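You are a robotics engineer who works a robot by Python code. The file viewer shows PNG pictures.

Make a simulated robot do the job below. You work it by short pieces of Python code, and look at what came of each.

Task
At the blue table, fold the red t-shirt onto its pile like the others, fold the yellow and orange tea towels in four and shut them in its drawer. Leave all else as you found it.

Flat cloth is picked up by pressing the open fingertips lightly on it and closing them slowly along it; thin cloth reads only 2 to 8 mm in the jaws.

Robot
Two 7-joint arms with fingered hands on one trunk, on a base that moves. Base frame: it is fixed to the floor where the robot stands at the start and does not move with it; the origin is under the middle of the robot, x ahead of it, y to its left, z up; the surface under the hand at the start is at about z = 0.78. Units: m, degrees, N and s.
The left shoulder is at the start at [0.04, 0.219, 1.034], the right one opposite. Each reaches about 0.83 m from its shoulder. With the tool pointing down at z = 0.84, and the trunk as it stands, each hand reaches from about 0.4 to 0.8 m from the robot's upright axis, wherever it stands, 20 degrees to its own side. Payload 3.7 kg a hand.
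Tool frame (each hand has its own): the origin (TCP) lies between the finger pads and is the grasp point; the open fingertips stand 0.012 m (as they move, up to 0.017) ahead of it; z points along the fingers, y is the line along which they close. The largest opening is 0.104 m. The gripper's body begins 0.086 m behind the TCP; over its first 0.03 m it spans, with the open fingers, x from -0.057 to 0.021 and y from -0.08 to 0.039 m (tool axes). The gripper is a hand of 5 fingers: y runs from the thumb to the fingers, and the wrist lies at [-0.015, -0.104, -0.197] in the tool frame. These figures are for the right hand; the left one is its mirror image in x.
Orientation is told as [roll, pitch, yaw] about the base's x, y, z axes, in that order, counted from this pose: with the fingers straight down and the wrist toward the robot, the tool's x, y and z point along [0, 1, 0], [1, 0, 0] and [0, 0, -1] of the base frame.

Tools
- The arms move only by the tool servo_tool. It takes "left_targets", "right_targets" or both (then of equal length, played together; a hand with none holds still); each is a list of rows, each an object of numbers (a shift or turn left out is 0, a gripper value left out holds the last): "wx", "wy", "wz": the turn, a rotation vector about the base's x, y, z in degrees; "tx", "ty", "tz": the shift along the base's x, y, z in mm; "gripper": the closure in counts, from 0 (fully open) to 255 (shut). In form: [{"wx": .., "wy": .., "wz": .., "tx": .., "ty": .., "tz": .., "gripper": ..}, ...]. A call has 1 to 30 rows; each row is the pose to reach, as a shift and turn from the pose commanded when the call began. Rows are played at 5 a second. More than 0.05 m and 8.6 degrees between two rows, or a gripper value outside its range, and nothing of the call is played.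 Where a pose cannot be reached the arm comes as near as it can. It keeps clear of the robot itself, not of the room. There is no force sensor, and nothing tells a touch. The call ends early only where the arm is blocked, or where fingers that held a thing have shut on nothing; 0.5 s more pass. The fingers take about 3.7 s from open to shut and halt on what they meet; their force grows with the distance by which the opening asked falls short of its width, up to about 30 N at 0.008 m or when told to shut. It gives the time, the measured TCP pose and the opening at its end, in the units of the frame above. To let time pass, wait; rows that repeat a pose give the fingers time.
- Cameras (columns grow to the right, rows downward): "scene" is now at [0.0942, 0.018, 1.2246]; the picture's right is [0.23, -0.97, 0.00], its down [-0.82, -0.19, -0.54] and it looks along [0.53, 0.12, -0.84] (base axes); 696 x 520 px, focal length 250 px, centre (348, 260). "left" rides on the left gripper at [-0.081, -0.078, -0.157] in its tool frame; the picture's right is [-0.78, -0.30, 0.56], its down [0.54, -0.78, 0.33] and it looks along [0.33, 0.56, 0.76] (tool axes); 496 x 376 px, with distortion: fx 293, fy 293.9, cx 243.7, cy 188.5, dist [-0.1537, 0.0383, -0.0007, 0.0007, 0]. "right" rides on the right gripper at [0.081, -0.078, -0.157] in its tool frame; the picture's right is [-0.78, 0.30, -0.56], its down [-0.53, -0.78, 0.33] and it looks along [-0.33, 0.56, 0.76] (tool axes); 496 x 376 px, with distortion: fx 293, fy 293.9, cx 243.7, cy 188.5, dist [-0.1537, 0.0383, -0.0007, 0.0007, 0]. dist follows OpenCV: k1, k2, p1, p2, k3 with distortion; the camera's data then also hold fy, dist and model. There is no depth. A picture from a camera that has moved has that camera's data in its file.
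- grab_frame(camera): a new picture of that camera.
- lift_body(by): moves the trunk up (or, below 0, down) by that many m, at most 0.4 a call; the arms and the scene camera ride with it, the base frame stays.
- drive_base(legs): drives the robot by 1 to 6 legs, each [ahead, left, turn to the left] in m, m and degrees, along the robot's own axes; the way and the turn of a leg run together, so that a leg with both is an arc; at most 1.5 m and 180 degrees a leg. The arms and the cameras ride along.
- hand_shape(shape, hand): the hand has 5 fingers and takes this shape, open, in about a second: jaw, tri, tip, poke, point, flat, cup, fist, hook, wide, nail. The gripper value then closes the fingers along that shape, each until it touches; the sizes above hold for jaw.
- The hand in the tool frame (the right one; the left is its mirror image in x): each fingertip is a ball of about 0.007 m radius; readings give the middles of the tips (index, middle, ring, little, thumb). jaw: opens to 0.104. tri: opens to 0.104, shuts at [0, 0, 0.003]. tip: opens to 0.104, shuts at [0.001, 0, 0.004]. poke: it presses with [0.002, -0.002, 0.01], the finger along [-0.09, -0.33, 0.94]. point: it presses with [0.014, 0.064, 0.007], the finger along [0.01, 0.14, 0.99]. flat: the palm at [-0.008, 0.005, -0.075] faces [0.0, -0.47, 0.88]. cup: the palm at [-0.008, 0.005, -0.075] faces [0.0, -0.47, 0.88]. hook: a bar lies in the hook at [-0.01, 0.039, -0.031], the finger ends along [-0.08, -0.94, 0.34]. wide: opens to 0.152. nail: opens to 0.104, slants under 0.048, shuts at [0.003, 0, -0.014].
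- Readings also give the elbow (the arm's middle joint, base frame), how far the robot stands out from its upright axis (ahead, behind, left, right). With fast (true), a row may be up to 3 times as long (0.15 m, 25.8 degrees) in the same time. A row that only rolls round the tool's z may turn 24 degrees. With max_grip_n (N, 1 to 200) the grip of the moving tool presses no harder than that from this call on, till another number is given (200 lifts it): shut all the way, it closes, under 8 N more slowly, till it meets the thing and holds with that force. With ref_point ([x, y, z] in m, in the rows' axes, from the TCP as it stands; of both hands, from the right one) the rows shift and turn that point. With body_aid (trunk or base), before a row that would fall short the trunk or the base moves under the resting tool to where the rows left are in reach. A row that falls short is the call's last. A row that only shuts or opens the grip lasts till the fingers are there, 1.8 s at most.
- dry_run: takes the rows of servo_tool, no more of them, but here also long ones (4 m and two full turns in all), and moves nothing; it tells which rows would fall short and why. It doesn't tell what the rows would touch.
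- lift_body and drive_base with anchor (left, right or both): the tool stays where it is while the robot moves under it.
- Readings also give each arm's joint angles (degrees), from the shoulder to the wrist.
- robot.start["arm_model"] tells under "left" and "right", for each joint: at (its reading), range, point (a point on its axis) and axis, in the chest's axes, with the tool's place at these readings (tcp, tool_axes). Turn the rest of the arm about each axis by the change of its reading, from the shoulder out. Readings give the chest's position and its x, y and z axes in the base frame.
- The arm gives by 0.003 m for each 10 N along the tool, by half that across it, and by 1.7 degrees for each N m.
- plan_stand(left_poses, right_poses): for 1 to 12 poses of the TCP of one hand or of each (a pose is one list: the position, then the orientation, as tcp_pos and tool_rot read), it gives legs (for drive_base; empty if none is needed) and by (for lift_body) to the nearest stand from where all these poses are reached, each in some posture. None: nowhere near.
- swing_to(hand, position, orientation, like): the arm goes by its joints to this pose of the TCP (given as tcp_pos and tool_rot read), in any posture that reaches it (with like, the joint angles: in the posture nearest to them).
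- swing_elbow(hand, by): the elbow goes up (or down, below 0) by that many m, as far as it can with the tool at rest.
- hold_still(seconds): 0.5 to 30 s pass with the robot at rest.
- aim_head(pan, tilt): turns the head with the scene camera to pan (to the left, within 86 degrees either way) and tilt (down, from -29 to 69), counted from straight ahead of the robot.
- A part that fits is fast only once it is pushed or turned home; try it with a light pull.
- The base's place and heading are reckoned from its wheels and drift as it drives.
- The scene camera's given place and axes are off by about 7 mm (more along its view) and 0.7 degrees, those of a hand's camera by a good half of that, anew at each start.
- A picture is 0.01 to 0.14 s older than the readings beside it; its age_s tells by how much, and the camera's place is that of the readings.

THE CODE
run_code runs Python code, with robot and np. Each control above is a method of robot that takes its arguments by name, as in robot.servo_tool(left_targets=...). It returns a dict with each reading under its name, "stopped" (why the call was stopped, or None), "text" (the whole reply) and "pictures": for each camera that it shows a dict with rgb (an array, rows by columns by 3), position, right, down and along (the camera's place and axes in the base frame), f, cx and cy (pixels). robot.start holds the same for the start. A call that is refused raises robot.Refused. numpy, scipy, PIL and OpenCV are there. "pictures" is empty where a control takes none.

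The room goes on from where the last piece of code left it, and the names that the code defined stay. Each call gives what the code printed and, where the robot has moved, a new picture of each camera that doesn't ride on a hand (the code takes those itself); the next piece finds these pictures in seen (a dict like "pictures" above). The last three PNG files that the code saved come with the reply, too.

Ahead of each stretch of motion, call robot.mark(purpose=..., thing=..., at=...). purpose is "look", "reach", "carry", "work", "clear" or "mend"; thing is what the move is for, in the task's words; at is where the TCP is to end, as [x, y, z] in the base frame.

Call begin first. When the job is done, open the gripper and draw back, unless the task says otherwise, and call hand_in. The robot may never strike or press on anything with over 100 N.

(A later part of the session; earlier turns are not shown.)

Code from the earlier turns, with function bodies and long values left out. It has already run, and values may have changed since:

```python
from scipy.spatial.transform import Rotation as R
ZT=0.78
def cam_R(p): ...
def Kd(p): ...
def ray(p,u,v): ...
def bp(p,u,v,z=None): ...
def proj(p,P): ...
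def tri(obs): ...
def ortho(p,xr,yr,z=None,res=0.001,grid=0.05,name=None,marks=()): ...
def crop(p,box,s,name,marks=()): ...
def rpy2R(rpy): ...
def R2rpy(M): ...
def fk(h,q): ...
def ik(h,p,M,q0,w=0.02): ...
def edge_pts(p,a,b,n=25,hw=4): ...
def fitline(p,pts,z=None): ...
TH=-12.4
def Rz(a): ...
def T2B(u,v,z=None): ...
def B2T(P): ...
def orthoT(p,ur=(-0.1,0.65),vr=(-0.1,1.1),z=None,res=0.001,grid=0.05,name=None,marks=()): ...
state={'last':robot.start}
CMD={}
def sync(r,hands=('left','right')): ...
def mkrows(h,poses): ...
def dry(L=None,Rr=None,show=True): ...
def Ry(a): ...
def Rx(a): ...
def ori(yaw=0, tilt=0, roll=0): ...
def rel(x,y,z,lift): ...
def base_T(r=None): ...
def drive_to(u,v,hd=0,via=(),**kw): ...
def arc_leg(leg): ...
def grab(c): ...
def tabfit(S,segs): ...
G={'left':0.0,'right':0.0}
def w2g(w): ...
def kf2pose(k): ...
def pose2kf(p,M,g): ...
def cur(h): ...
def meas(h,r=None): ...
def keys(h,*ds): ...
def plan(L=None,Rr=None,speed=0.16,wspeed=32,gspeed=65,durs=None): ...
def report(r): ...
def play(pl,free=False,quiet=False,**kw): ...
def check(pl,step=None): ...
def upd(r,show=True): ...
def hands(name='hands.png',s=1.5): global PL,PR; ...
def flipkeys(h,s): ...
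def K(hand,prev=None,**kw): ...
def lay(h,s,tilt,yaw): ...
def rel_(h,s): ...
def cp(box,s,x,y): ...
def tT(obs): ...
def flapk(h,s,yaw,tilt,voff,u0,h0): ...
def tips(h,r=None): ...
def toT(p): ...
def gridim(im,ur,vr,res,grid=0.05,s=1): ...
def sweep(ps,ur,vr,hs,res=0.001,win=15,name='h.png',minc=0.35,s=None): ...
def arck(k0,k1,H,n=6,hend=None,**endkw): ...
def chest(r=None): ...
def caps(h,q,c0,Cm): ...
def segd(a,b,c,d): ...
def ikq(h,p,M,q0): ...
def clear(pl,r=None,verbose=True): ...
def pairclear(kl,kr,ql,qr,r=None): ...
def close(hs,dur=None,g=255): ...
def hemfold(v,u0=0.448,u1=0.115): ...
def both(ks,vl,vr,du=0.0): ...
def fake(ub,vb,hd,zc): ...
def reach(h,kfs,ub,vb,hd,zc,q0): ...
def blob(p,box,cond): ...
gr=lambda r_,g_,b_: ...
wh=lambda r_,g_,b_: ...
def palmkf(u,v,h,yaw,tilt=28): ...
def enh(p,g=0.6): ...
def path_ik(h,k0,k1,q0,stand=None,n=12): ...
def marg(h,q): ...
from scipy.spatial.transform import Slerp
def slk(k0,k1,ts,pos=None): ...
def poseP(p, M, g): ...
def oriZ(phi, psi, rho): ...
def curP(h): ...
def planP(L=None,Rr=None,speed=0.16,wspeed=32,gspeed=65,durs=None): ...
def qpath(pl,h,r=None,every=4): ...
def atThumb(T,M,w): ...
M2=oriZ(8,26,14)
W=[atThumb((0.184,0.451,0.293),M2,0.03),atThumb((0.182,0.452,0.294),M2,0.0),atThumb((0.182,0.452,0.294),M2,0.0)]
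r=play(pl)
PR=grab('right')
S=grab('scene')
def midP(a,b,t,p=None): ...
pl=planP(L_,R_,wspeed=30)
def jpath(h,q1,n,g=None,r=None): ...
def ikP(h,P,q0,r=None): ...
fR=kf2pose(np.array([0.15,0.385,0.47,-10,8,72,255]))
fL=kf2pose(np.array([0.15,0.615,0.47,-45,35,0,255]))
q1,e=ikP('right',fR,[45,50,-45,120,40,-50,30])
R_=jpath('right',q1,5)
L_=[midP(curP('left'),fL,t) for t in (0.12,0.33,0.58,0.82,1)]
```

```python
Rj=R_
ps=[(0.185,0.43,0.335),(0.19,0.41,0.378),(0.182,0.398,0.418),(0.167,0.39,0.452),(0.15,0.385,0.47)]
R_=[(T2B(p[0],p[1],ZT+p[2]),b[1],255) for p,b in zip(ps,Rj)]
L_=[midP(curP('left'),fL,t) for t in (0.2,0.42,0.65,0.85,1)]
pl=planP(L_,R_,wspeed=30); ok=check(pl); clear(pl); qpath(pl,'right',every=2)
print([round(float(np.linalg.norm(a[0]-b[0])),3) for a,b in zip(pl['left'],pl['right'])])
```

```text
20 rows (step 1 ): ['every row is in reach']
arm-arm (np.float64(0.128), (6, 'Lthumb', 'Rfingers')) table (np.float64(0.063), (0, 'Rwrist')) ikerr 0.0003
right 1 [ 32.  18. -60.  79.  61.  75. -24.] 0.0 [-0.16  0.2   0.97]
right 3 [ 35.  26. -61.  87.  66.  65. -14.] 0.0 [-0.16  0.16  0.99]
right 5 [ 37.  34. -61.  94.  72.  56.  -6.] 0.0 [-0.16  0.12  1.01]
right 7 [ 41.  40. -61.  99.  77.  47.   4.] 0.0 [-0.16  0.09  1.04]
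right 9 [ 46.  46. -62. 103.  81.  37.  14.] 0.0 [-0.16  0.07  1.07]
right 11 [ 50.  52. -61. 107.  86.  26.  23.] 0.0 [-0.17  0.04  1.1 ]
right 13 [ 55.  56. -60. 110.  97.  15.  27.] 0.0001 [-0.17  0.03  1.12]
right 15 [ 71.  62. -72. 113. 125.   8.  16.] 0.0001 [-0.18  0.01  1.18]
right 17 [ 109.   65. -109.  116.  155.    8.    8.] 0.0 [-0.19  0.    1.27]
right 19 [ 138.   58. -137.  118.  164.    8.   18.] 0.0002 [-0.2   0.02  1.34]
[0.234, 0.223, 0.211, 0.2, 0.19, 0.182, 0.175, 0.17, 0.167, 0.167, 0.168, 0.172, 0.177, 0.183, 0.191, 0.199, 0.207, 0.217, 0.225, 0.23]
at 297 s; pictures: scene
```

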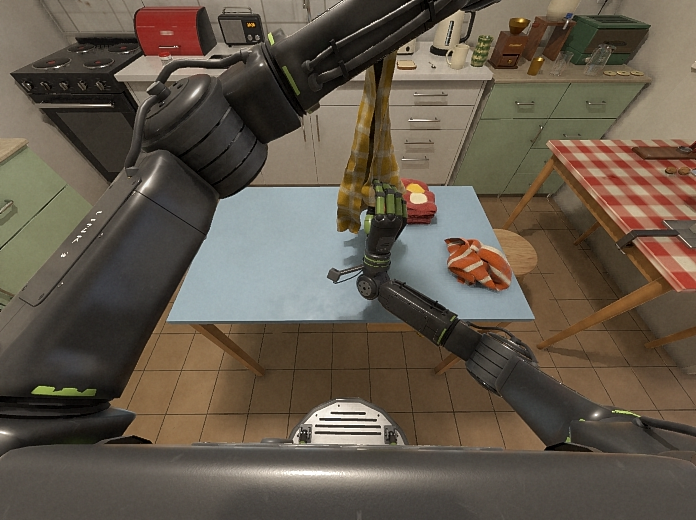

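```python
from scipy.optimize import least_squares
def ik_fix(h,P,q0,j,val,r=None):
    r=r or state['last']; c0,Cm=chest(r); idx=[i for i in range(7) if i!=j]
    def f(x):
        q=np.array(q0,float); q[idx]=x; q[j]=val; p,M=fk(h,q)[:2]
        return np.r_[c0+Cm@p-P[0],0.2*R.from_matrix(Cm@M@P[1].T).as_rotvec()]
    s=least_squares(f,np.array(q0,float)[idx]); q=np.array(q0,float); q[idx]=s.x; q[j]=val; return q,np.linalg.norm(s.fun)
def wpath(h,q1,ps,ts,g=None,r=None):
    # j3,j5,j6,j7 run evenly, the other joints put the TCP on the given points
    r=r or state['last']; c0,Cm=chest(r); q0=np.array(r[h+'_joint angles']); out=[]
    for p,t in zip(ps,ts):
        q=q0+(q1-q0)*t; P=T2B(p[0],p[1],ZT+p[2])
        def f(x):
            qq=q.copy(); qq[[0,1,3]]=x; return c0+Cm@fk(h,qq)[0]-P
        q[[0,1,3]]=least_squares(f,q[[0,1,3]]).x
        out.append((P,Cm@fk(h,q)[1],G[h] if g is None else G[h]+(g-G[h])*t))
    return out
for j3 in (-30,-40,-50):
    q1,e=ik_fix('right',fR,[49,47,-23,118,66,-51,82],2,j3); print(j3,q1.round(0),round(e,4))
    R_=wpath('right',q1,ps,[0.2,0.4,0.6,0.8,1])
    for b in R_[:4]: print('   z',(Rz(-TH)@b[1][:,2]).round(2),'y',(Rz(-TH)@b[1][:,1]).round(2))
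    pl=planP(L_,R_,wspeed=30); ok=check(pl); qpath(pl,'right',every=4)
```

```text
-30 [ 53.  52. -30. 118.  67. -46.  85.] 0.0
   z [0.8  0.53 0.29] y [-0.08 -0.38  0.92]
   z [0.62 0.79 0.06] y [ 0.26 -0.28  0.93]
   z [ 0.43  0.89 -0.15] y [ 0.59 -0.15  0.8 ]
   z [ 0.28  0.92 -0.27] y [ 0.85 -0.11  0.52]
20 rows (step 1 ): ['every row is in reach']
right 3 [ 35.  26. -62.  86.  65.  66. -13.] 0.0 [-0.16  0.16  0.99]
right 7 [ 44.  43. -63.  99.  74.  44.   5.] 0.0 [-0.16  0.08  1.05]
right 11 [ 55.  55. -63. 107.  84.  20.  22.] 0.0 [-0.17  0.03  1.12]
right 15 [ 87.  64. -88. 114. 141.   9.   2.] 0.0002 [-0.18  0.01  1.22]
right 19 [ 138.   58. -137.  118.  164.    8.   18.] 0.0003 [-0.2   0.02  1.34]
-40 [ 60.  57. -40. 118.  68. -39.  89.] 0.0
   z [0.79 0.54 0.29] y [-0.09 -0.37  0.92]
   z [0.6  0.8  0.06] y [ 0.25 -0.26  0.93]
   z [ 0.41  0.9  -0.15] y [ 0.59 -0.14  0.8 ]
   z [ 0.27  0.92 -0.27] y [ 0.85 -0.1   0.52]
21 rows (step 1 ): ['every row is in reach']
right 3 [ 35.  26. -62.  85.  63.  67. -13.] 0.0 [-0.15  0.16  0.99]
right 7 [ 44.  42. -64.  97.  71.  47.   5.] 0.0 [-0.15  0.09  1.05]
right 11 [ 55.  54. -66. 105.  78.  26.  26.] 0.0 [-0.16  0.04  1.11]
right 15 [ 75.  63. -76. 112. 121.   8.  13.] 0.0001 [-0.17  0.01  1.19]
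right 19 [ 131.   61. -131.  117.  164.    8.   12.] 0.0002 [-0.2   0.01  1.32]
right 20 [ 138.   58. -137.  118.  164.    8.   18.] 0.0003 [-0.2   0.02  1.34]
-50 [ 67.  61. -50. 118.  68. -34.  93.] 0.0
   z [0.78 0.56 0.29] y [-0.1  -0.36  0.93]
   z [0.58 0.81 0.06] y [ 0.24 -0.24  0.94]
   z [ 0.39  0.91 -0.15] y [ 0.58 -0.12  0.8 ]
   z [ 0.26  0.93 -0.27] y [ 0.85 -0.08  0.52]
21 rows (step 1 ): ['every row is in reach']
right 3 [ 36.  26. -63.  84.  62.  68. -12.] 0.0 [-0.15  0.16  0.99]
right 7 [ 45.  42. -65.  96.  69.  47.   7.] 0.0 [-0.15  0.08  1.05]
right 11 [ 57.  54. -68. 104.  74.  27.  30.] 0.0 [-0.16  0.04  1.12]
right 15 [ 75.  63. -76. 111. 110.   7.  24.] 0.0002 [-0.17  0.01  1.19]
right 19 [ 132.   60. -131.  117.  161.    8.   15.] 0.0 [-0.2   0.01  1.33]
right 20 [ 138.   58. -137.  118.  164.    8.   18.] 0.0002 [-0.2   0.02  1.34]
at 297 s; pictures: scene
```

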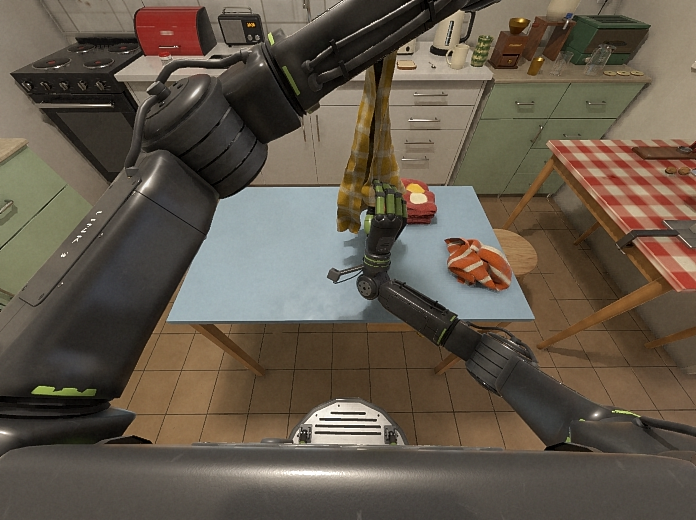

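```python
q1,e=ik_fix('right',fR,[49,47,-23,118,66,-51,82],2,-40)
Rb=wpath('right',q1,ps,[0.2,0.4,0.6,0.8,1])
for bump in (-20,-12,-6,6,12):
    R_=[(b[0],Rz(bump*w)@b[1],255) for b,w in zip(Rb,(0.4,0.9,1,0.7,0))]
    pl=planP(L_,R_,wspeed=30); print('bump',bump); qpath(pl,'right',every=5)
```

```text
bump -20
right 4 [ 35.  32. -58.  97.  74.  54. -19.] 0.0 [-0.17  0.13  1.  ]
right 9 [ 41.  47. -50. 119. 132.  32. -43.] 0.0 [-0.17  0.06  1.06]
right 14 [ 102.   63. -104.  123.  164.   30.  -15.] 0.0039 [-0.18  0.01  1.25]
right 18 [ 138.   58. -137.  118.  164.    8.   18.] 0.0002 [-0.2   0.02  1.34]
bump -12
right 4 [ 36.  32. -61.  94.  70.  57. -13.] 0.0 [-0.16  0.13  1.01]
right 9 [ 43.  49. -53. 113. 109.  26. -18.] 0.0001 [-0.17  0.05  1.07]
right 14 [ 87.  64. -88. 120. 164.  21. -22.] 0.0003 [-0.18  0.01  1.22]
right 18 [ 138.   58. -137.  118.  164.    8.   18.] 0.0002 [-0.2   0.02  1.34]
bump -6
right 4 [ 37.  31. -62.  90.  67.  60. -10.] 0.0 [-0.16  0.14  1.  ]
right 9 [ 46.  49. -60. 106.  86.  31.   4.] 0.0 [-0.17  0.05  1.08]
right 14 [ 74.  63. -75. 116. 148.  14. -15.] 0.0001 [-0.17  0.01  1.18]
right 19 [ 138.   58. -137.  118.  164.    8.   18.] 0.0003 [-0.2   0.02  1.34]
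bump 6
right 4 [ 37.  29. -63.  86.  64.  64.  -7.] 0.0 [-0.15  0.14  1.  ]
right 9 [ 51.  46. -69.  95.  66.  44.  24.] 0.0 [-0.15  0.07  1.08]
right 14 [ 72.  59. -79. 104.  64.  20.  59.] 0.0001 [-0.16  0.02  1.17]
right 19 [ 82.  65. -73. 115.  67. -15.  89.] 0.0001 [-0.18  0.    1.21]
right 21 [ 83.  65. -70. 118.  66. -26. 100.] 0.0 [-0.18  0.    1.21]
bump 12
right 4 [ 37.  29. -64.  85.  63.  66.  -6.] 0.0 [-0.15  0.15  1.  ]
right 9 [ 52.  45. -72.  91.  62.  49.  28.] 0.0 [-0.14  0.07  1.08]
right 14 [ 75.  56. -85.  97.  53.  31.  70.] 0.0001 [-0.15  0.03  1.18]
right 19 [ 104.   64. -103.  111.   51.    4.  105.] 0.0001 [-0.18  0.01  1.26]
right 22 [ 108.   66. -100.  118.   58.  -16.  114.] 0.0 [-0.19  0.    1.27]
at 297 s; pictures: none, as the robot has not moved
```

```python
R_=[(b[0],Rz(6*w)@b[1],255) for b,w in zip(Rb,(0.4,0.9,1,0.7,0))]
pl=planP(L_,R_,wspeed=30); ok=check(pl); c=clear(pl)
if ok:
    robot.mark(purpose='work',thing='yellow tea towel',at=T2B(0.15,0.5,ZT+0.47).round(3).tolist())
    r=play(pl,free=True); hands('h.png',2); S=grab('scene'); crop(enh(S,0.7),(250,40,460,280),5,'c1.png')
```

```text
22 rows (step 1 ): ['every row is in reach']
arm-arm (np.float64(0.125), (7, 'Lthumb', 'Rfingers')) table (np.float64(0.061), (0, 'Rwrist')) ikerr 0.0003
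["left joints allow a turn about the tool's z of: [180.0, -150.0]", "right joints allow a turn about the tool's z of: [150.0, -360.0]"]
t=301.8 stopped=None
 left: uvh=[0.1497 0.6162 0.4707] ytr=[-44.9  35.1  -0.2] w=0.0020 err_mm=[-0.3  1.2  0.7] elbow=[-0.12  0.97  1.19] q=[ 76  52 -46 113  78 -53  15]
 right: uvh=[0.1504 0.3847 0.4693] ytr=[-10.1   7.9  71.8] w=0.0029 err_mm=[ 0.4 -0.3 -0.7] elbow=[-0.19  0.    1.22] q=[ 84  66 -71 118  66 -25 100]
at 304 s; pictures: scene, h.png, c1.png
```

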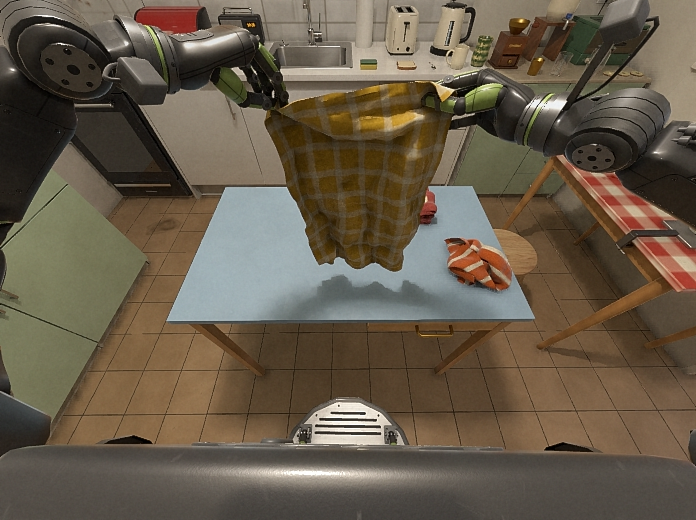

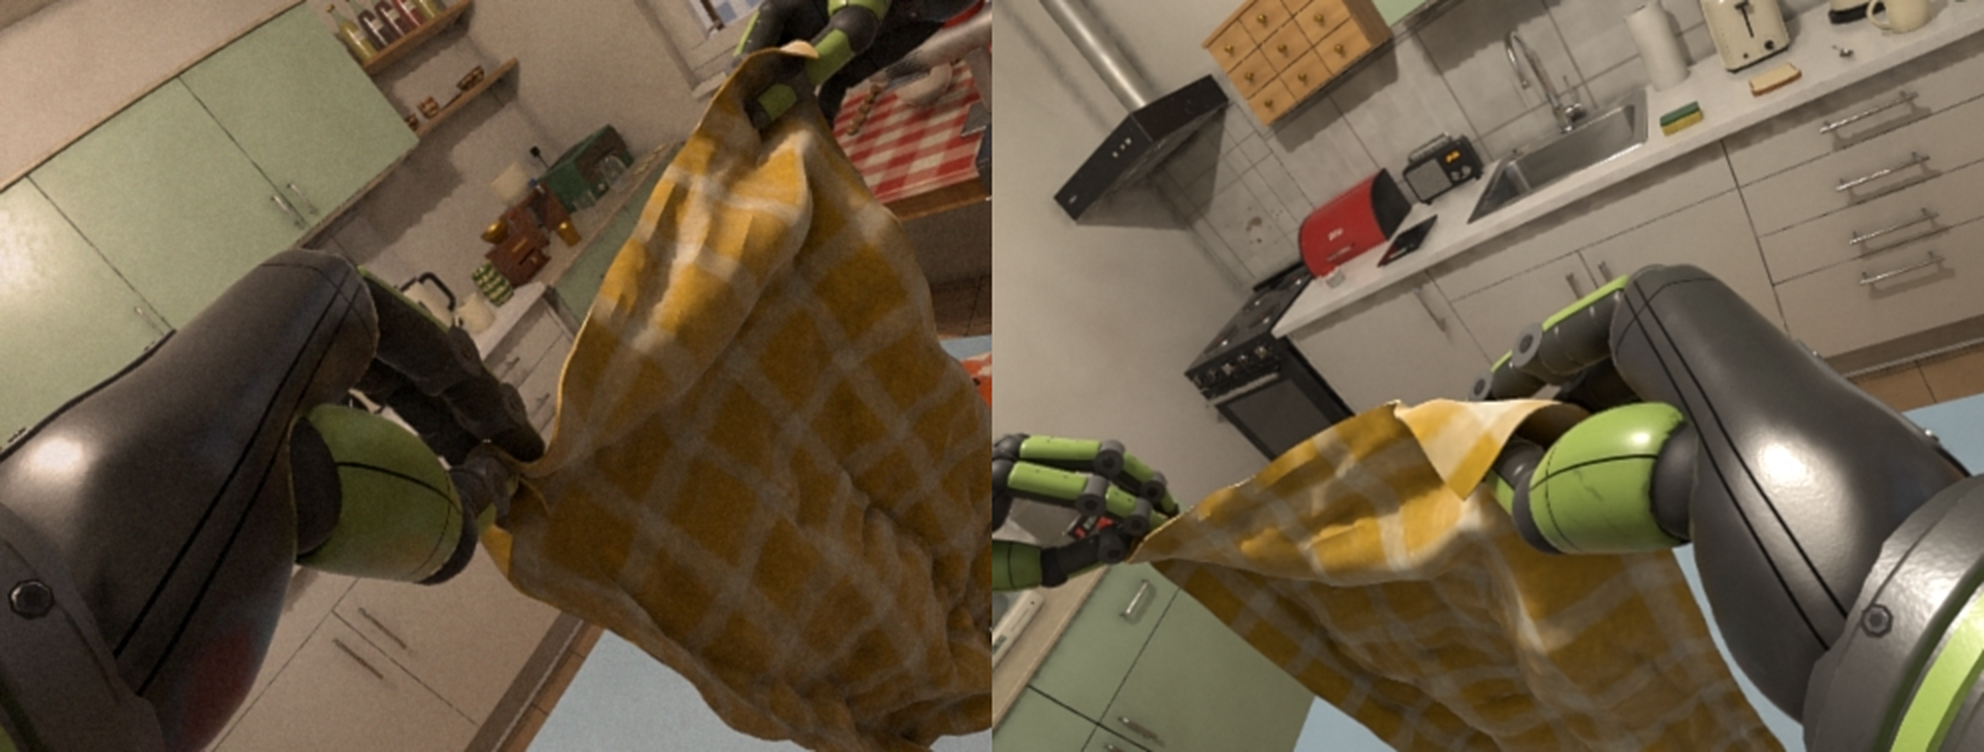

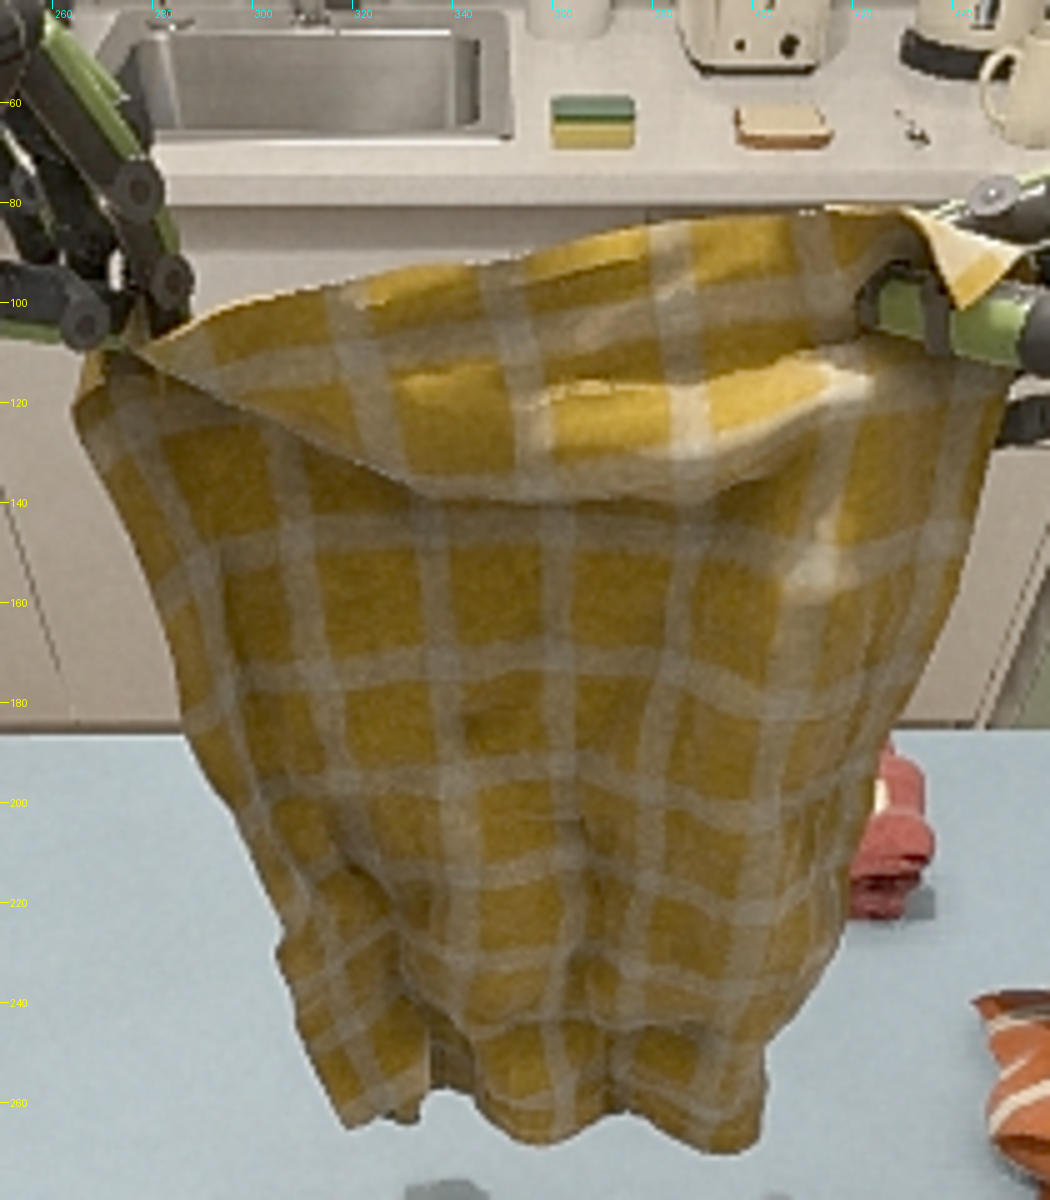

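```python
def rayT(p,x,y):
    a=B2T(bp(p,x,y,0.0)); o=B2T(p['position']); d=a-o; return o,d/np.linalg.norm(d)
def onU(p,x,y,u):
    o,d=rayT(p,x,y); X=o+d*(u-o[0])/d[0]; X[2]-=ZT; return X.round(3)
for x,y in [(319,265),(332,263),(340,257),(358,268),(374,261),(395,270),(402,255),(305,230),(418,228)]:
    print((x,y),onU(S,x,y,0.15))
r=state['last']
for ub in (-0.43,-0.47):
  print('ub',ub)
  kl=[np.array([u,0.922,h,-45,t,0,255]) for u,h,t in [(0.05,0.47,35),(-0.04,0.44,30),(-0.04,0.35,30),(0.08,0.26,25),(0.19,0.17,20),(0.1,0.1,10),(0.005,0.02,0)]]
  kr=[np.array([u,0.678,h,y,t,ro,255]) for u,h,y,t,ro in [(0.05,0.47,-10,8,72),(-0.04,0.44,-10,8,72),(-0.04,0.35,-10,8,72),(0.08,0.26,-10,8,72),(0.19,0.17,-10,8,72),(0.1,0.1,0,20,60),(0.005,0.03,0,40,50)]]
  for h,ks in (('left',kl),('right',kr)):
    for q,e,el in reach(h,ks,ub,0.80,0,1.223,r[h+'_joint angles']): print(h,q.round(0),round(e,4),el.round(2))
```

```text
(319, 265) [0.15  0.587 0.037]
(332, 263) [0.15  0.548 0.047]
(340, 257) [0.15  0.524 0.076]
(358, 268) [0.15  0.472 0.02 ]
(374, 261) [0.15  0.427 0.056]
(395, 270) [0.15  0.359 0.008]
(402, 255) [0.15  0.351 0.084]
(305, 230) [0.15  0.607 0.187]
(418, 228) [0.15  0.331 0.192]
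ub -0.43
left [ 75.  58. -44. 120.  80. -53.  18.] 0.0 [-0.21  1.28  1.19]
left [ 73.  67. -41. 137.  81. -56.  29.] 0.0001 [-0.26  1.31  1.2 ]
left [ 56.  73. -46. 143.  64. -42.  31.] 0.0 [-0.3   1.32  1.18]
left [ 55.  56. -57. 115.  65. -39.  10.] 0.0 [-0.23  1.27  1.13]
left [ 59.  39. -63.  80.  80. -36. -17.] 0.0002 [-0.17  1.2   1.1 ]
left [ 53.  45. -70.  96.  62. -38.   3.] 0.0 [-0.2   1.23  1.09]
left [ 44.  47. -75. 105.  45. -43.  17.] 0.0 [-0.23  1.24  1.06]
right [ 83.  71. -69. 126.  62. -26. 106.] 0.0 [-0.27  0.29  1.22]
right [ 75.  85. -66. 144.  44. -25. 125.] 0.0072 [-0.34  0.27  1.22]
right [ 54.  84. -70. 143.  -4. -19. 155.] 0.0001 [-0.35  0.27  1.2 ]
right [ 48.  63. -69. 113. -16.  -8. 157.] 0.0001 [-0.27  0.31  1.12]
right [ 44.  41. -60.  75. -24.  12. 152.] 0.0 [-0.21  0.39  1.05]
right [ 23.  42. -46.  85. -31.  16. 131.] 0.0 [-0.28  0.38  1.01]
right [ -9.  23. -15.  88. -38.  29.  91.] 0.0 [-0.42  0.46  0.93]
ub -0.47
left [ 76.  53. -45. 111.  81. -53.  12.] 0.0003 [-0.23  1.26  1.19]
left [ 73.  63. -44. 130.  80. -56.  24.] 0.0002 [-0.28  1.29  1.19]
left [ 58.  68. -48. 134.  66. -43.  25.] 0.0 [-0.31  1.31  1.16]
left [ 58.  51. -57. 106.  71. -39.   3.] 0.0 [-0.25  1.26  1.12]
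left [ 62.  32. -62.  67.  87. -38. -28.] 0.0 [-0.18  1.17  1.1 ]
left [ 57.  40. -70.  85.  70. -38.  -5.] 0.0 [-0.22  1.21  1.09]
left [ 49.  43. -77.  96.  52. -41.  11.] 0.0 [-0.24  1.22  1.07]
right [ 84.  66. -72. 117.  67. -25.  99.] 0.0001 [-0.29  0.3   1.22]
right [ 76.  79. -68. 137.  48. -24. 119.] 0.0 [-0.35  0.27  1.21]
right [ 53.  78. -65. 136.  11. -18. 140.] 0.0002 [-0.36  0.27  1.18]
right [ 52.  58. -70. 104.   6.  -4. 136.] 0.0 [-0.28  0.32  1.12]
right [ 55.  37. -73.  63.   3.  17. 133.] 0.0 [-0.21  0.41  1.07]
right [ 37.  42. -62.  75.  -4.  18. 112.] 0.0 [-0.27  0.38  1.03]
right [  2.  31. -30.  82. -11.  25.  73.] 0.0 [-0.4   0.43  0.95]
at 304 s; pictures: none, as the robot has not moved
```

```python
robot.mark(purpose='carry',thing='yellow tea towel',at=T2B(0.06,0.80,ZT+0.47).round(3).tolist())
r=robot.drive_base(legs=[arc_leg(drive_to(-0.46,0.80,0)[0])]); upd(r)
print(cur('left').round(3),cur('right').round(3))
ks=[dict(u=-0.04,h=0.43),dict(u=-0.045,h=0.31),dict(u=0.06,h=0.27),dict(u=0.19,h=0.205)]
L_=keys('left',*[dict(k,v=0.921,tilt=t,yaw=-45,roll=0) for k,t in zip(ks,(32,30,25,20))])
R_=keys('right',*[dict(k,v=0.679,yaw=-10,tilt=8,roll=72) for k in ks])
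pl=plan(L_,R_,speed=[0.12,0.12,0.1,0.1]); ok=check(pl); clear(pl)
S=grab('scene'); crop(enh(S,0.7),(250,40,460,320),4,'c1.png')
```

```text
t=307.2 stopped=None
 left: uvh=[0.0619 0.9119 0.4707] ytr=[-44.5  35.1  -0.2] w=0.0020 err_mm=[0. 0. 0.] elbow=[-0.21  1.26  1.19] q=[ 76  52 -46 113  78 -54  15]
 right: uvh=[0.063  0.6811 0.4699] ytr=[-9.8  8.3 72.1] w=0.0020 err_mm=[0. 0. 0.] elbow=[-0.27  0.3   1.22] q=[ 84  66 -71 118  66 -25 100]
 base [-0.457  0.799 -0.3  ] chest z 1.2234
[ 6.20e-02  9.12e-01  4.71e-01 -4.45e+01  3.51e+01 -2.00e-01  2.55e+02] [ 6.30e-02  6.81e-01  4.70e-01 -9.80e+00  8.30e+00  7.21e+01  2.55e+02]
23 rows (step 1 ): ['every row is in reach']
arm-arm (np.float64(0.198), (0, 'Lfingers', 'Rthumb')) table (np.float64(0.156), (22, 'Rwrist')) ikerr 0.0003
at 308 s; pictures: scene, c1.png
```

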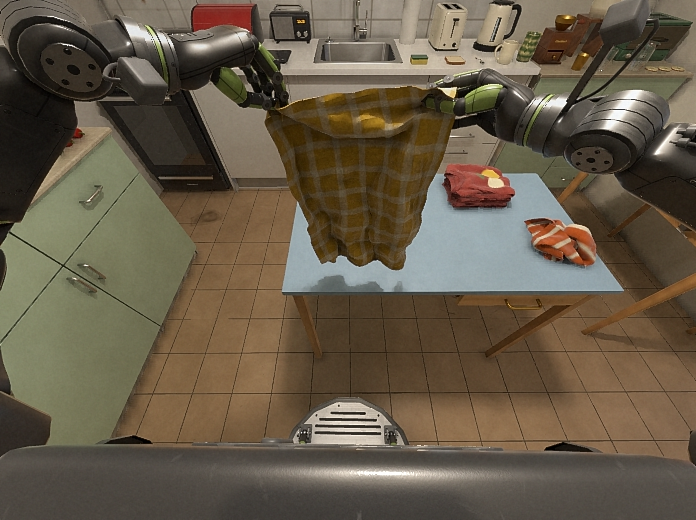

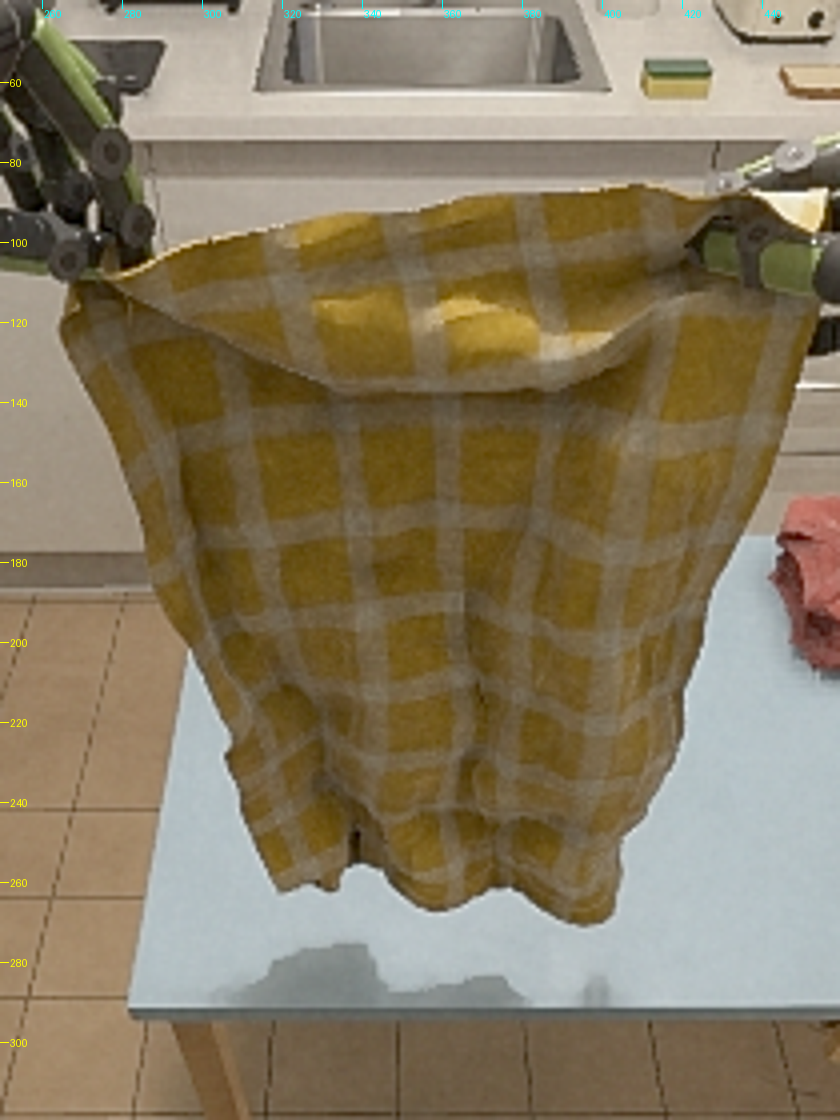

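```python
ks=[dict(u=-0.04,h=0.455),dict(u=-0.055,h=0.31),dict(u=0.06,h=0.27),dict(u=0.19,h=0.205)]
L_=keys('left',*[dict(k,v=0.921,tilt=t,yaw=-45,roll=0) for k,t in zip(ks,(32,30,25,20))])
R_=keys('right',*[dict(k,v=0.679,yaw=-10,tilt=8,roll=72) for k in ks])
pl=plan(L_,R_,speed=[0.12,0.12,0.1,0.1]); ok=check(pl); clear(pl)
if ok:
    robot.mark(purpose='work',thing='yellow tea towel',at=T2B(0.19,0.80,ZT+0.2).round(3).tolist())
    r=play(pl,free=True); hands('h.png',2); S=grab('scene'); crop(enh(S,0.8),(270,130,440,320),6,'c1.png')
```

```text
24 rows (step 1 ): ['every row is in reach']
arm-arm (np.float64(0.198), (0, 'Lfingers', 'Rthumb')) table (np.float64(0.156), (23, 'Rwrist')) ikerr 0.0003
["left joints allow a turn about the tool's z of: [60.0, -160.0]", "right joints allow a turn about the tool's z of: [40.0, -50.0]"]
t=314.3 stopped=None
 left: uvh=[0.1896 0.9198 0.2052] ytr=[-45.1  20.1  -0.1] w=0.0017 err_mm=[-0.4 -1.2  0.2] elbow=[-0.18  1.19  1.11] q=[ 63  36 -60  76  81 -41 -19]
 right: uvh=[0.1892 0.679  0.2049] ytr=[-9.9  8.  72. ] w=0.0020 err_mm=[-0.8 -0.  -0.1] elbow=[-0.21  0.38  1.09] q=[ 57  42 -74  74   0  10 139]
at 315 s; pictures: scene, h.png, c1.png
```

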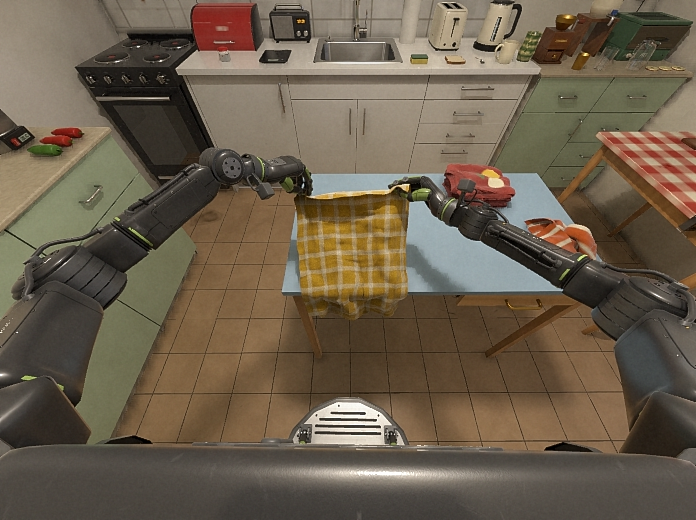

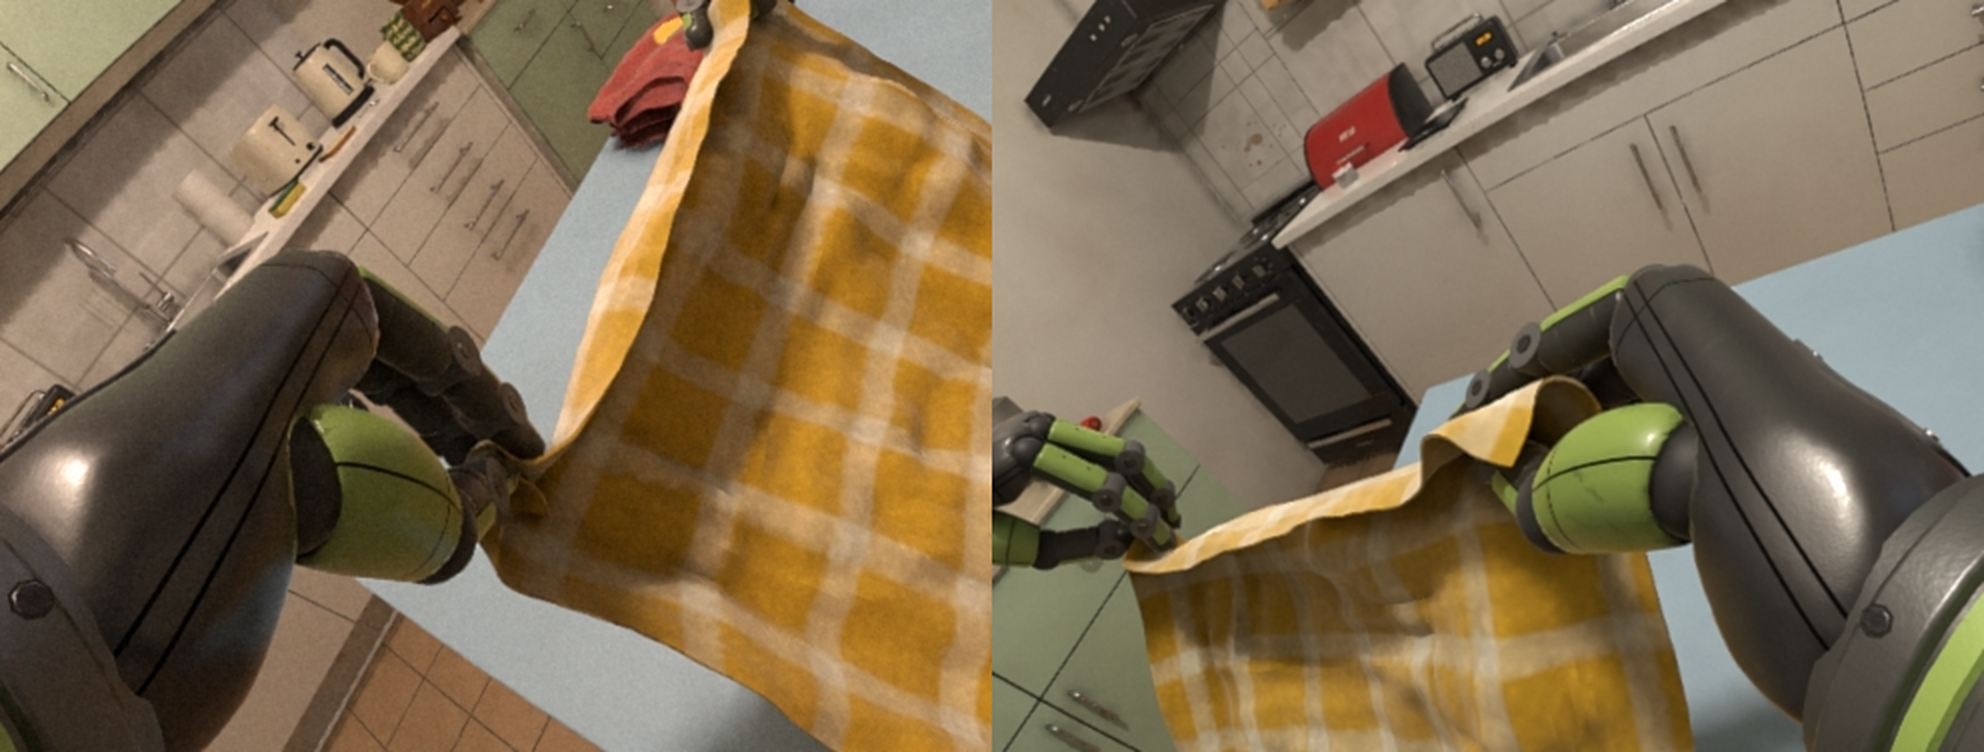

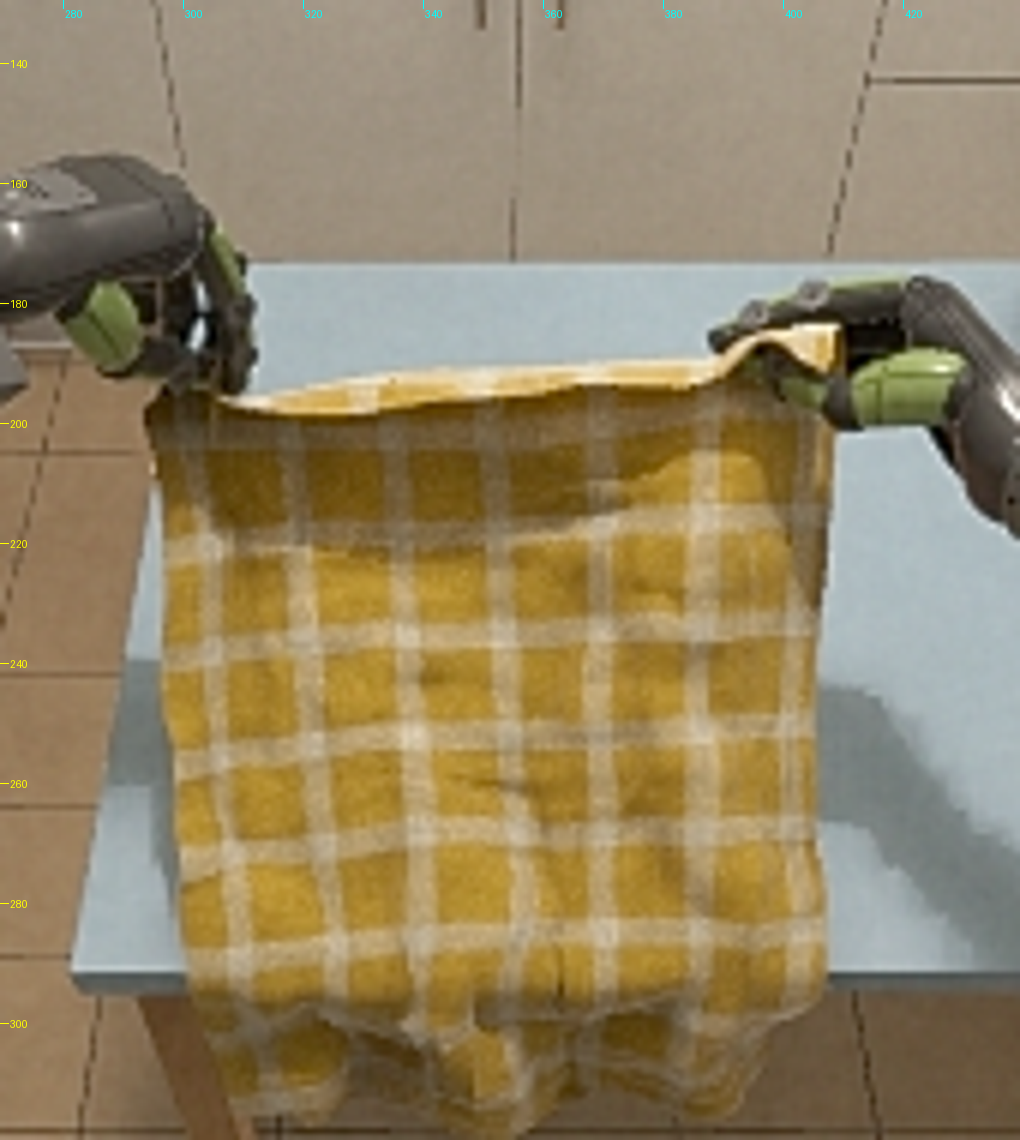

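```python
for (u,h,tl,yl,yr) in [(0.29,0.14,35,-45,-10),(0.32,0.13,45,-40,-20),(0.34,0.12,50,-35,-25)]:
    L_=keys('left',dict(u=u,h=h,tilt=tl,yaw=yl,v=0.921)); R_=keys('right',dict(u=u,h=h,yaw=yr,v=0.679))
    pl=plan(L_,R_,speed=0.1); print(u,h); check(pl); clear(pl)
for x,y in [(308,316),(353,319),(390,316),(300,291),(407,291)]:
    print((x,y),onU(S,x,y,-0.012))
```

```text
0.29 0.14
6 rows (step 1 ): ['right hand would fall short: row 5, 6 (row 5: joint 4 at its end (1 is at the shoulder); short by 0.009 m and 0.0 degrees; the last pose is in reach with the trunk moved by -0.05 m; with body_aid the robot looks for a place from which the rows are in reach)']
arm-arm (np.float64(0.202), (0, 'Lfingers', 'Rthumb')) table (np.float64(0.102), (5, 'Rwrist')) ikerr 0.0186
0.32 0.13
8 rows (step 1 ): ['left hand would fall short: row 7, 8 (row 7: the arm is stretched; short by 0.013 m and 2.0 degrees; the last pose is in reach with the trunk moved by -0.1 m; with body_aid the robot looks for a place from which the rows are in reach)', 'right hand would fall short: row 7, 8 (row 7: the arm is stretched; short by 0.019 m and 1.0 degrees; the last pose is in reach with the trunk moved by -0.1 m; with body_aid the robot looks for a place from which the rows are in reach)']
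arm-arm (np.float64(0.185), (7, 'Lfingers', 'Rthumb')) table (np.float64(0.097), (6, 'Rwrist')) ikerr 0.03
0.34 0.12
9 rows (step 1 ): ['left hand would fall short: row 7, 8, 9 (row 7: the arm is stretched; short by 0.013 m and 2.0 degrees; the last pose is in reach with the trunk moved by -0.1 m; with body_aid the robot looks for a place from which the rows are in reach)', 'right hand would fall short: row 7, 8, 9 (row 7: the arm is stretched; short by 0.018 m and 2.0 degrees; the last pose is in reach with the trunk moved by -0.1 m; with body_aid the robot looks for a place from which the rows are in reach)']
arm-arm (np.float64(0.174), (8, 'Lfingers', 'Rthumb')) table (np.float64(0.095), (6, 'Rwrist')) ikerr 0.0505
(308, 316) [-0.012  0.932 -0.158]
(353, 319) [-0.012  0.779 -0.184]
(390, 316) [-0.012  0.654 -0.159]
(300, 291) [-0.012  0.932  0.017]
(407, 291) [-0.012  0.63   0.015]
at 315 s; pictures: scene
```

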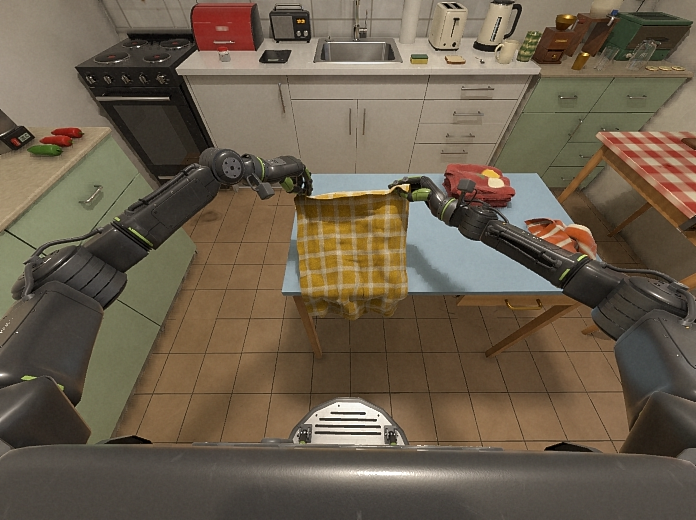

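```python
r=robot.drive_base(legs=[[0.10,0,0]]); upd(r)
S=grab('scene'); crop(enh(S,0.8),(260,150,440,350),6,'c1.png'); hands('h.png',2)
```

```text
t=316.7 stopped=None
 left: uvh=[0.2871 0.9193 0.2051] ytr=[-45.1  20.1   0. ] w=0.0017 err_mm=[0. 0. 0.] elbow=[-0.08  1.19  1.11] q=[ 63  37 -60  76  81 -41 -19]
 right: uvh=[0.2863 0.6786 0.2046] ytr=[-9.9  7.9 72. ] w=0.0020 err_mm=[0. 0. 0.] elbow=[-0.11  0.38  1.09] q=[ 57  42 -74  74   0  10 139]
 base [-0.358  0.798 -0.2  ] chest z 1.2235
at 317 s; pictures: scene, c1.png, h.png
```

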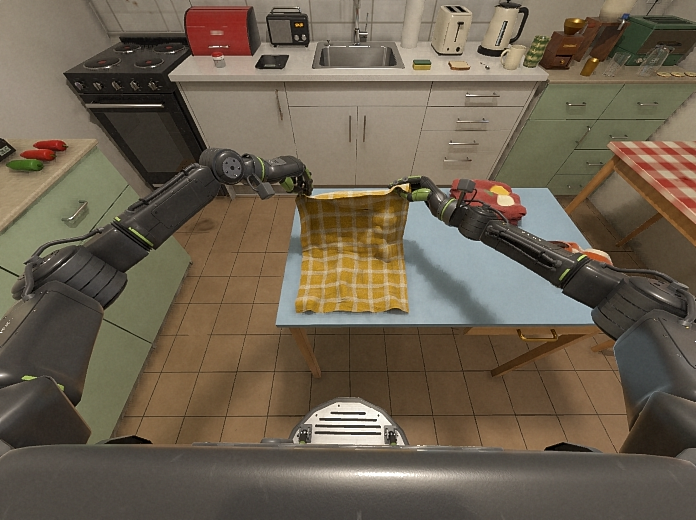

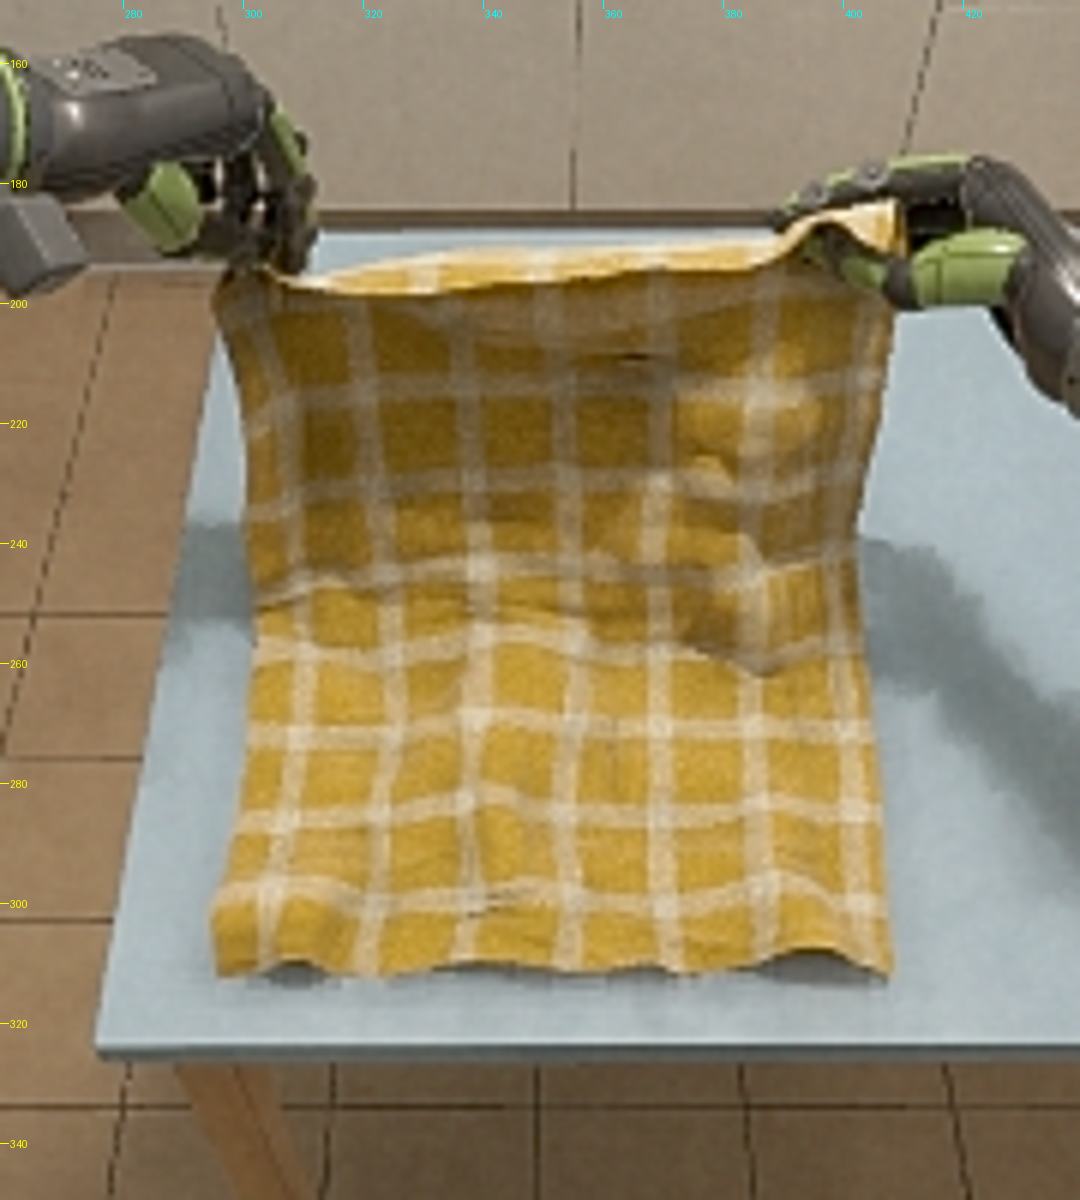

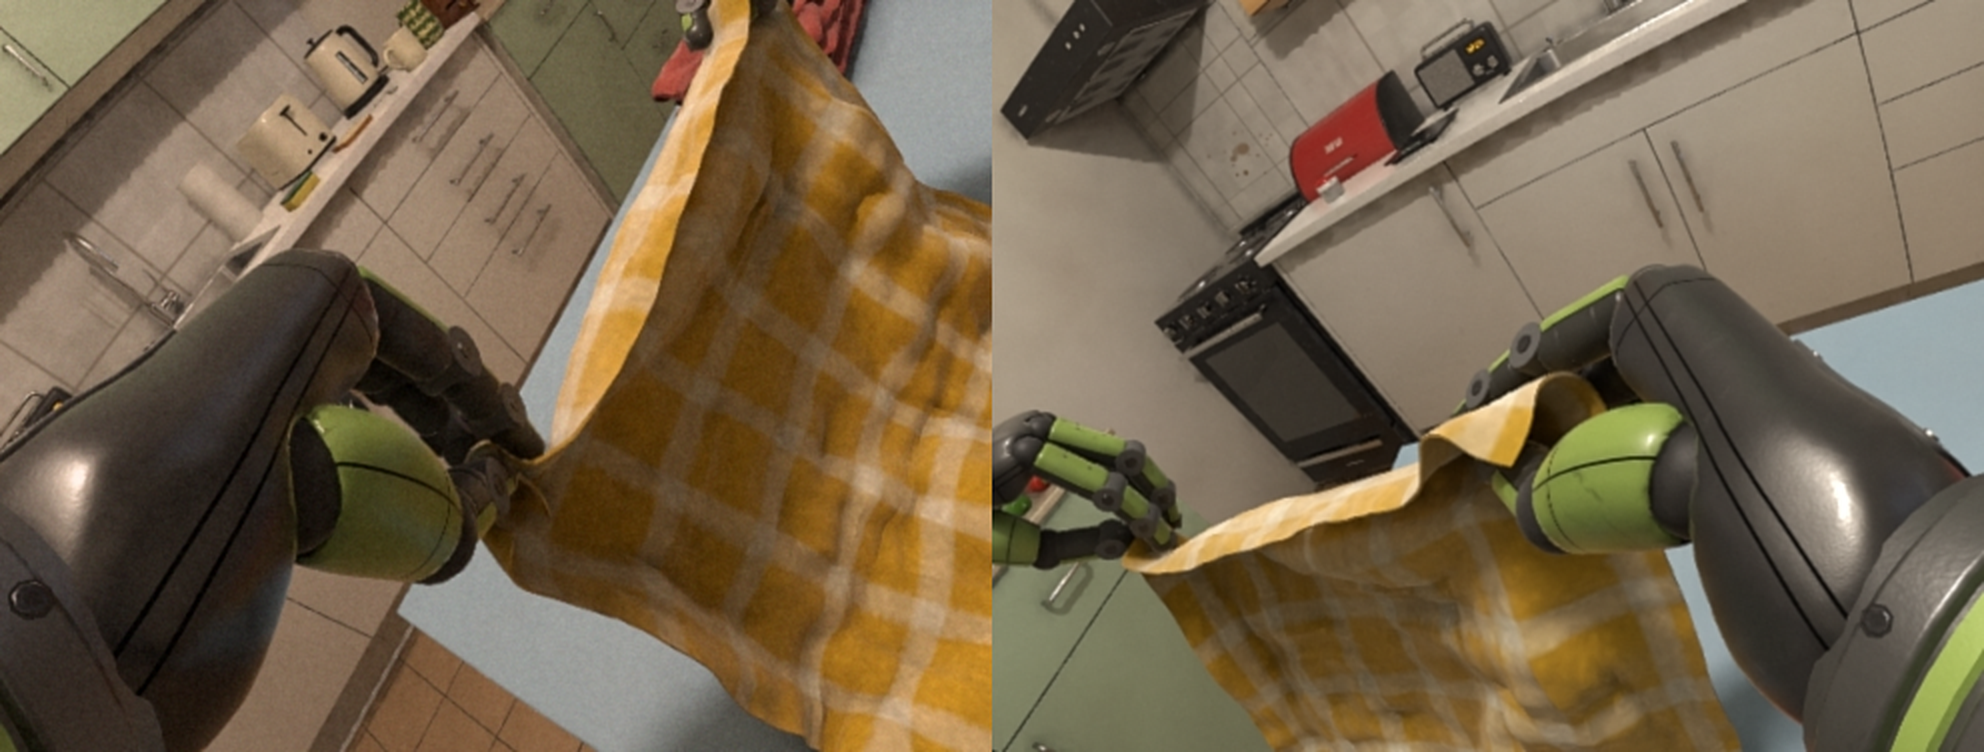

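```python
orthoT(S,(-0.05,0.35),(0.55,1.03),ZT+0.002,0.0005,name='o.png')
for x,y in [(295.7,311.5),(408.2,311.5),(301,256),(403,256),(353,257),(276,323.5)]:
    print((x,y),B2T(bp(S,x,y,ZT+0.002)).round(3))
for h in ('left','right'): print(h,proj(S,np.array(state['last'][h+'_tcp_pos'])))
```

```text
(295.7, 311.5) [0.029 0.94  0.782]
(408.2, 311.5) [0.028 0.632 0.782]
(301, 256) [0.219 0.946 0.782]
(403, 256) [0.218 0.621 0.782]
(353, 257) [0.215 0.78  0.782]
(276, 323.5) [-0.005  0.988  0.782]
left [302.02158318 190.35756924]
right [391.62383158 190.55912836]
at 317 s; pictures: o.png
```

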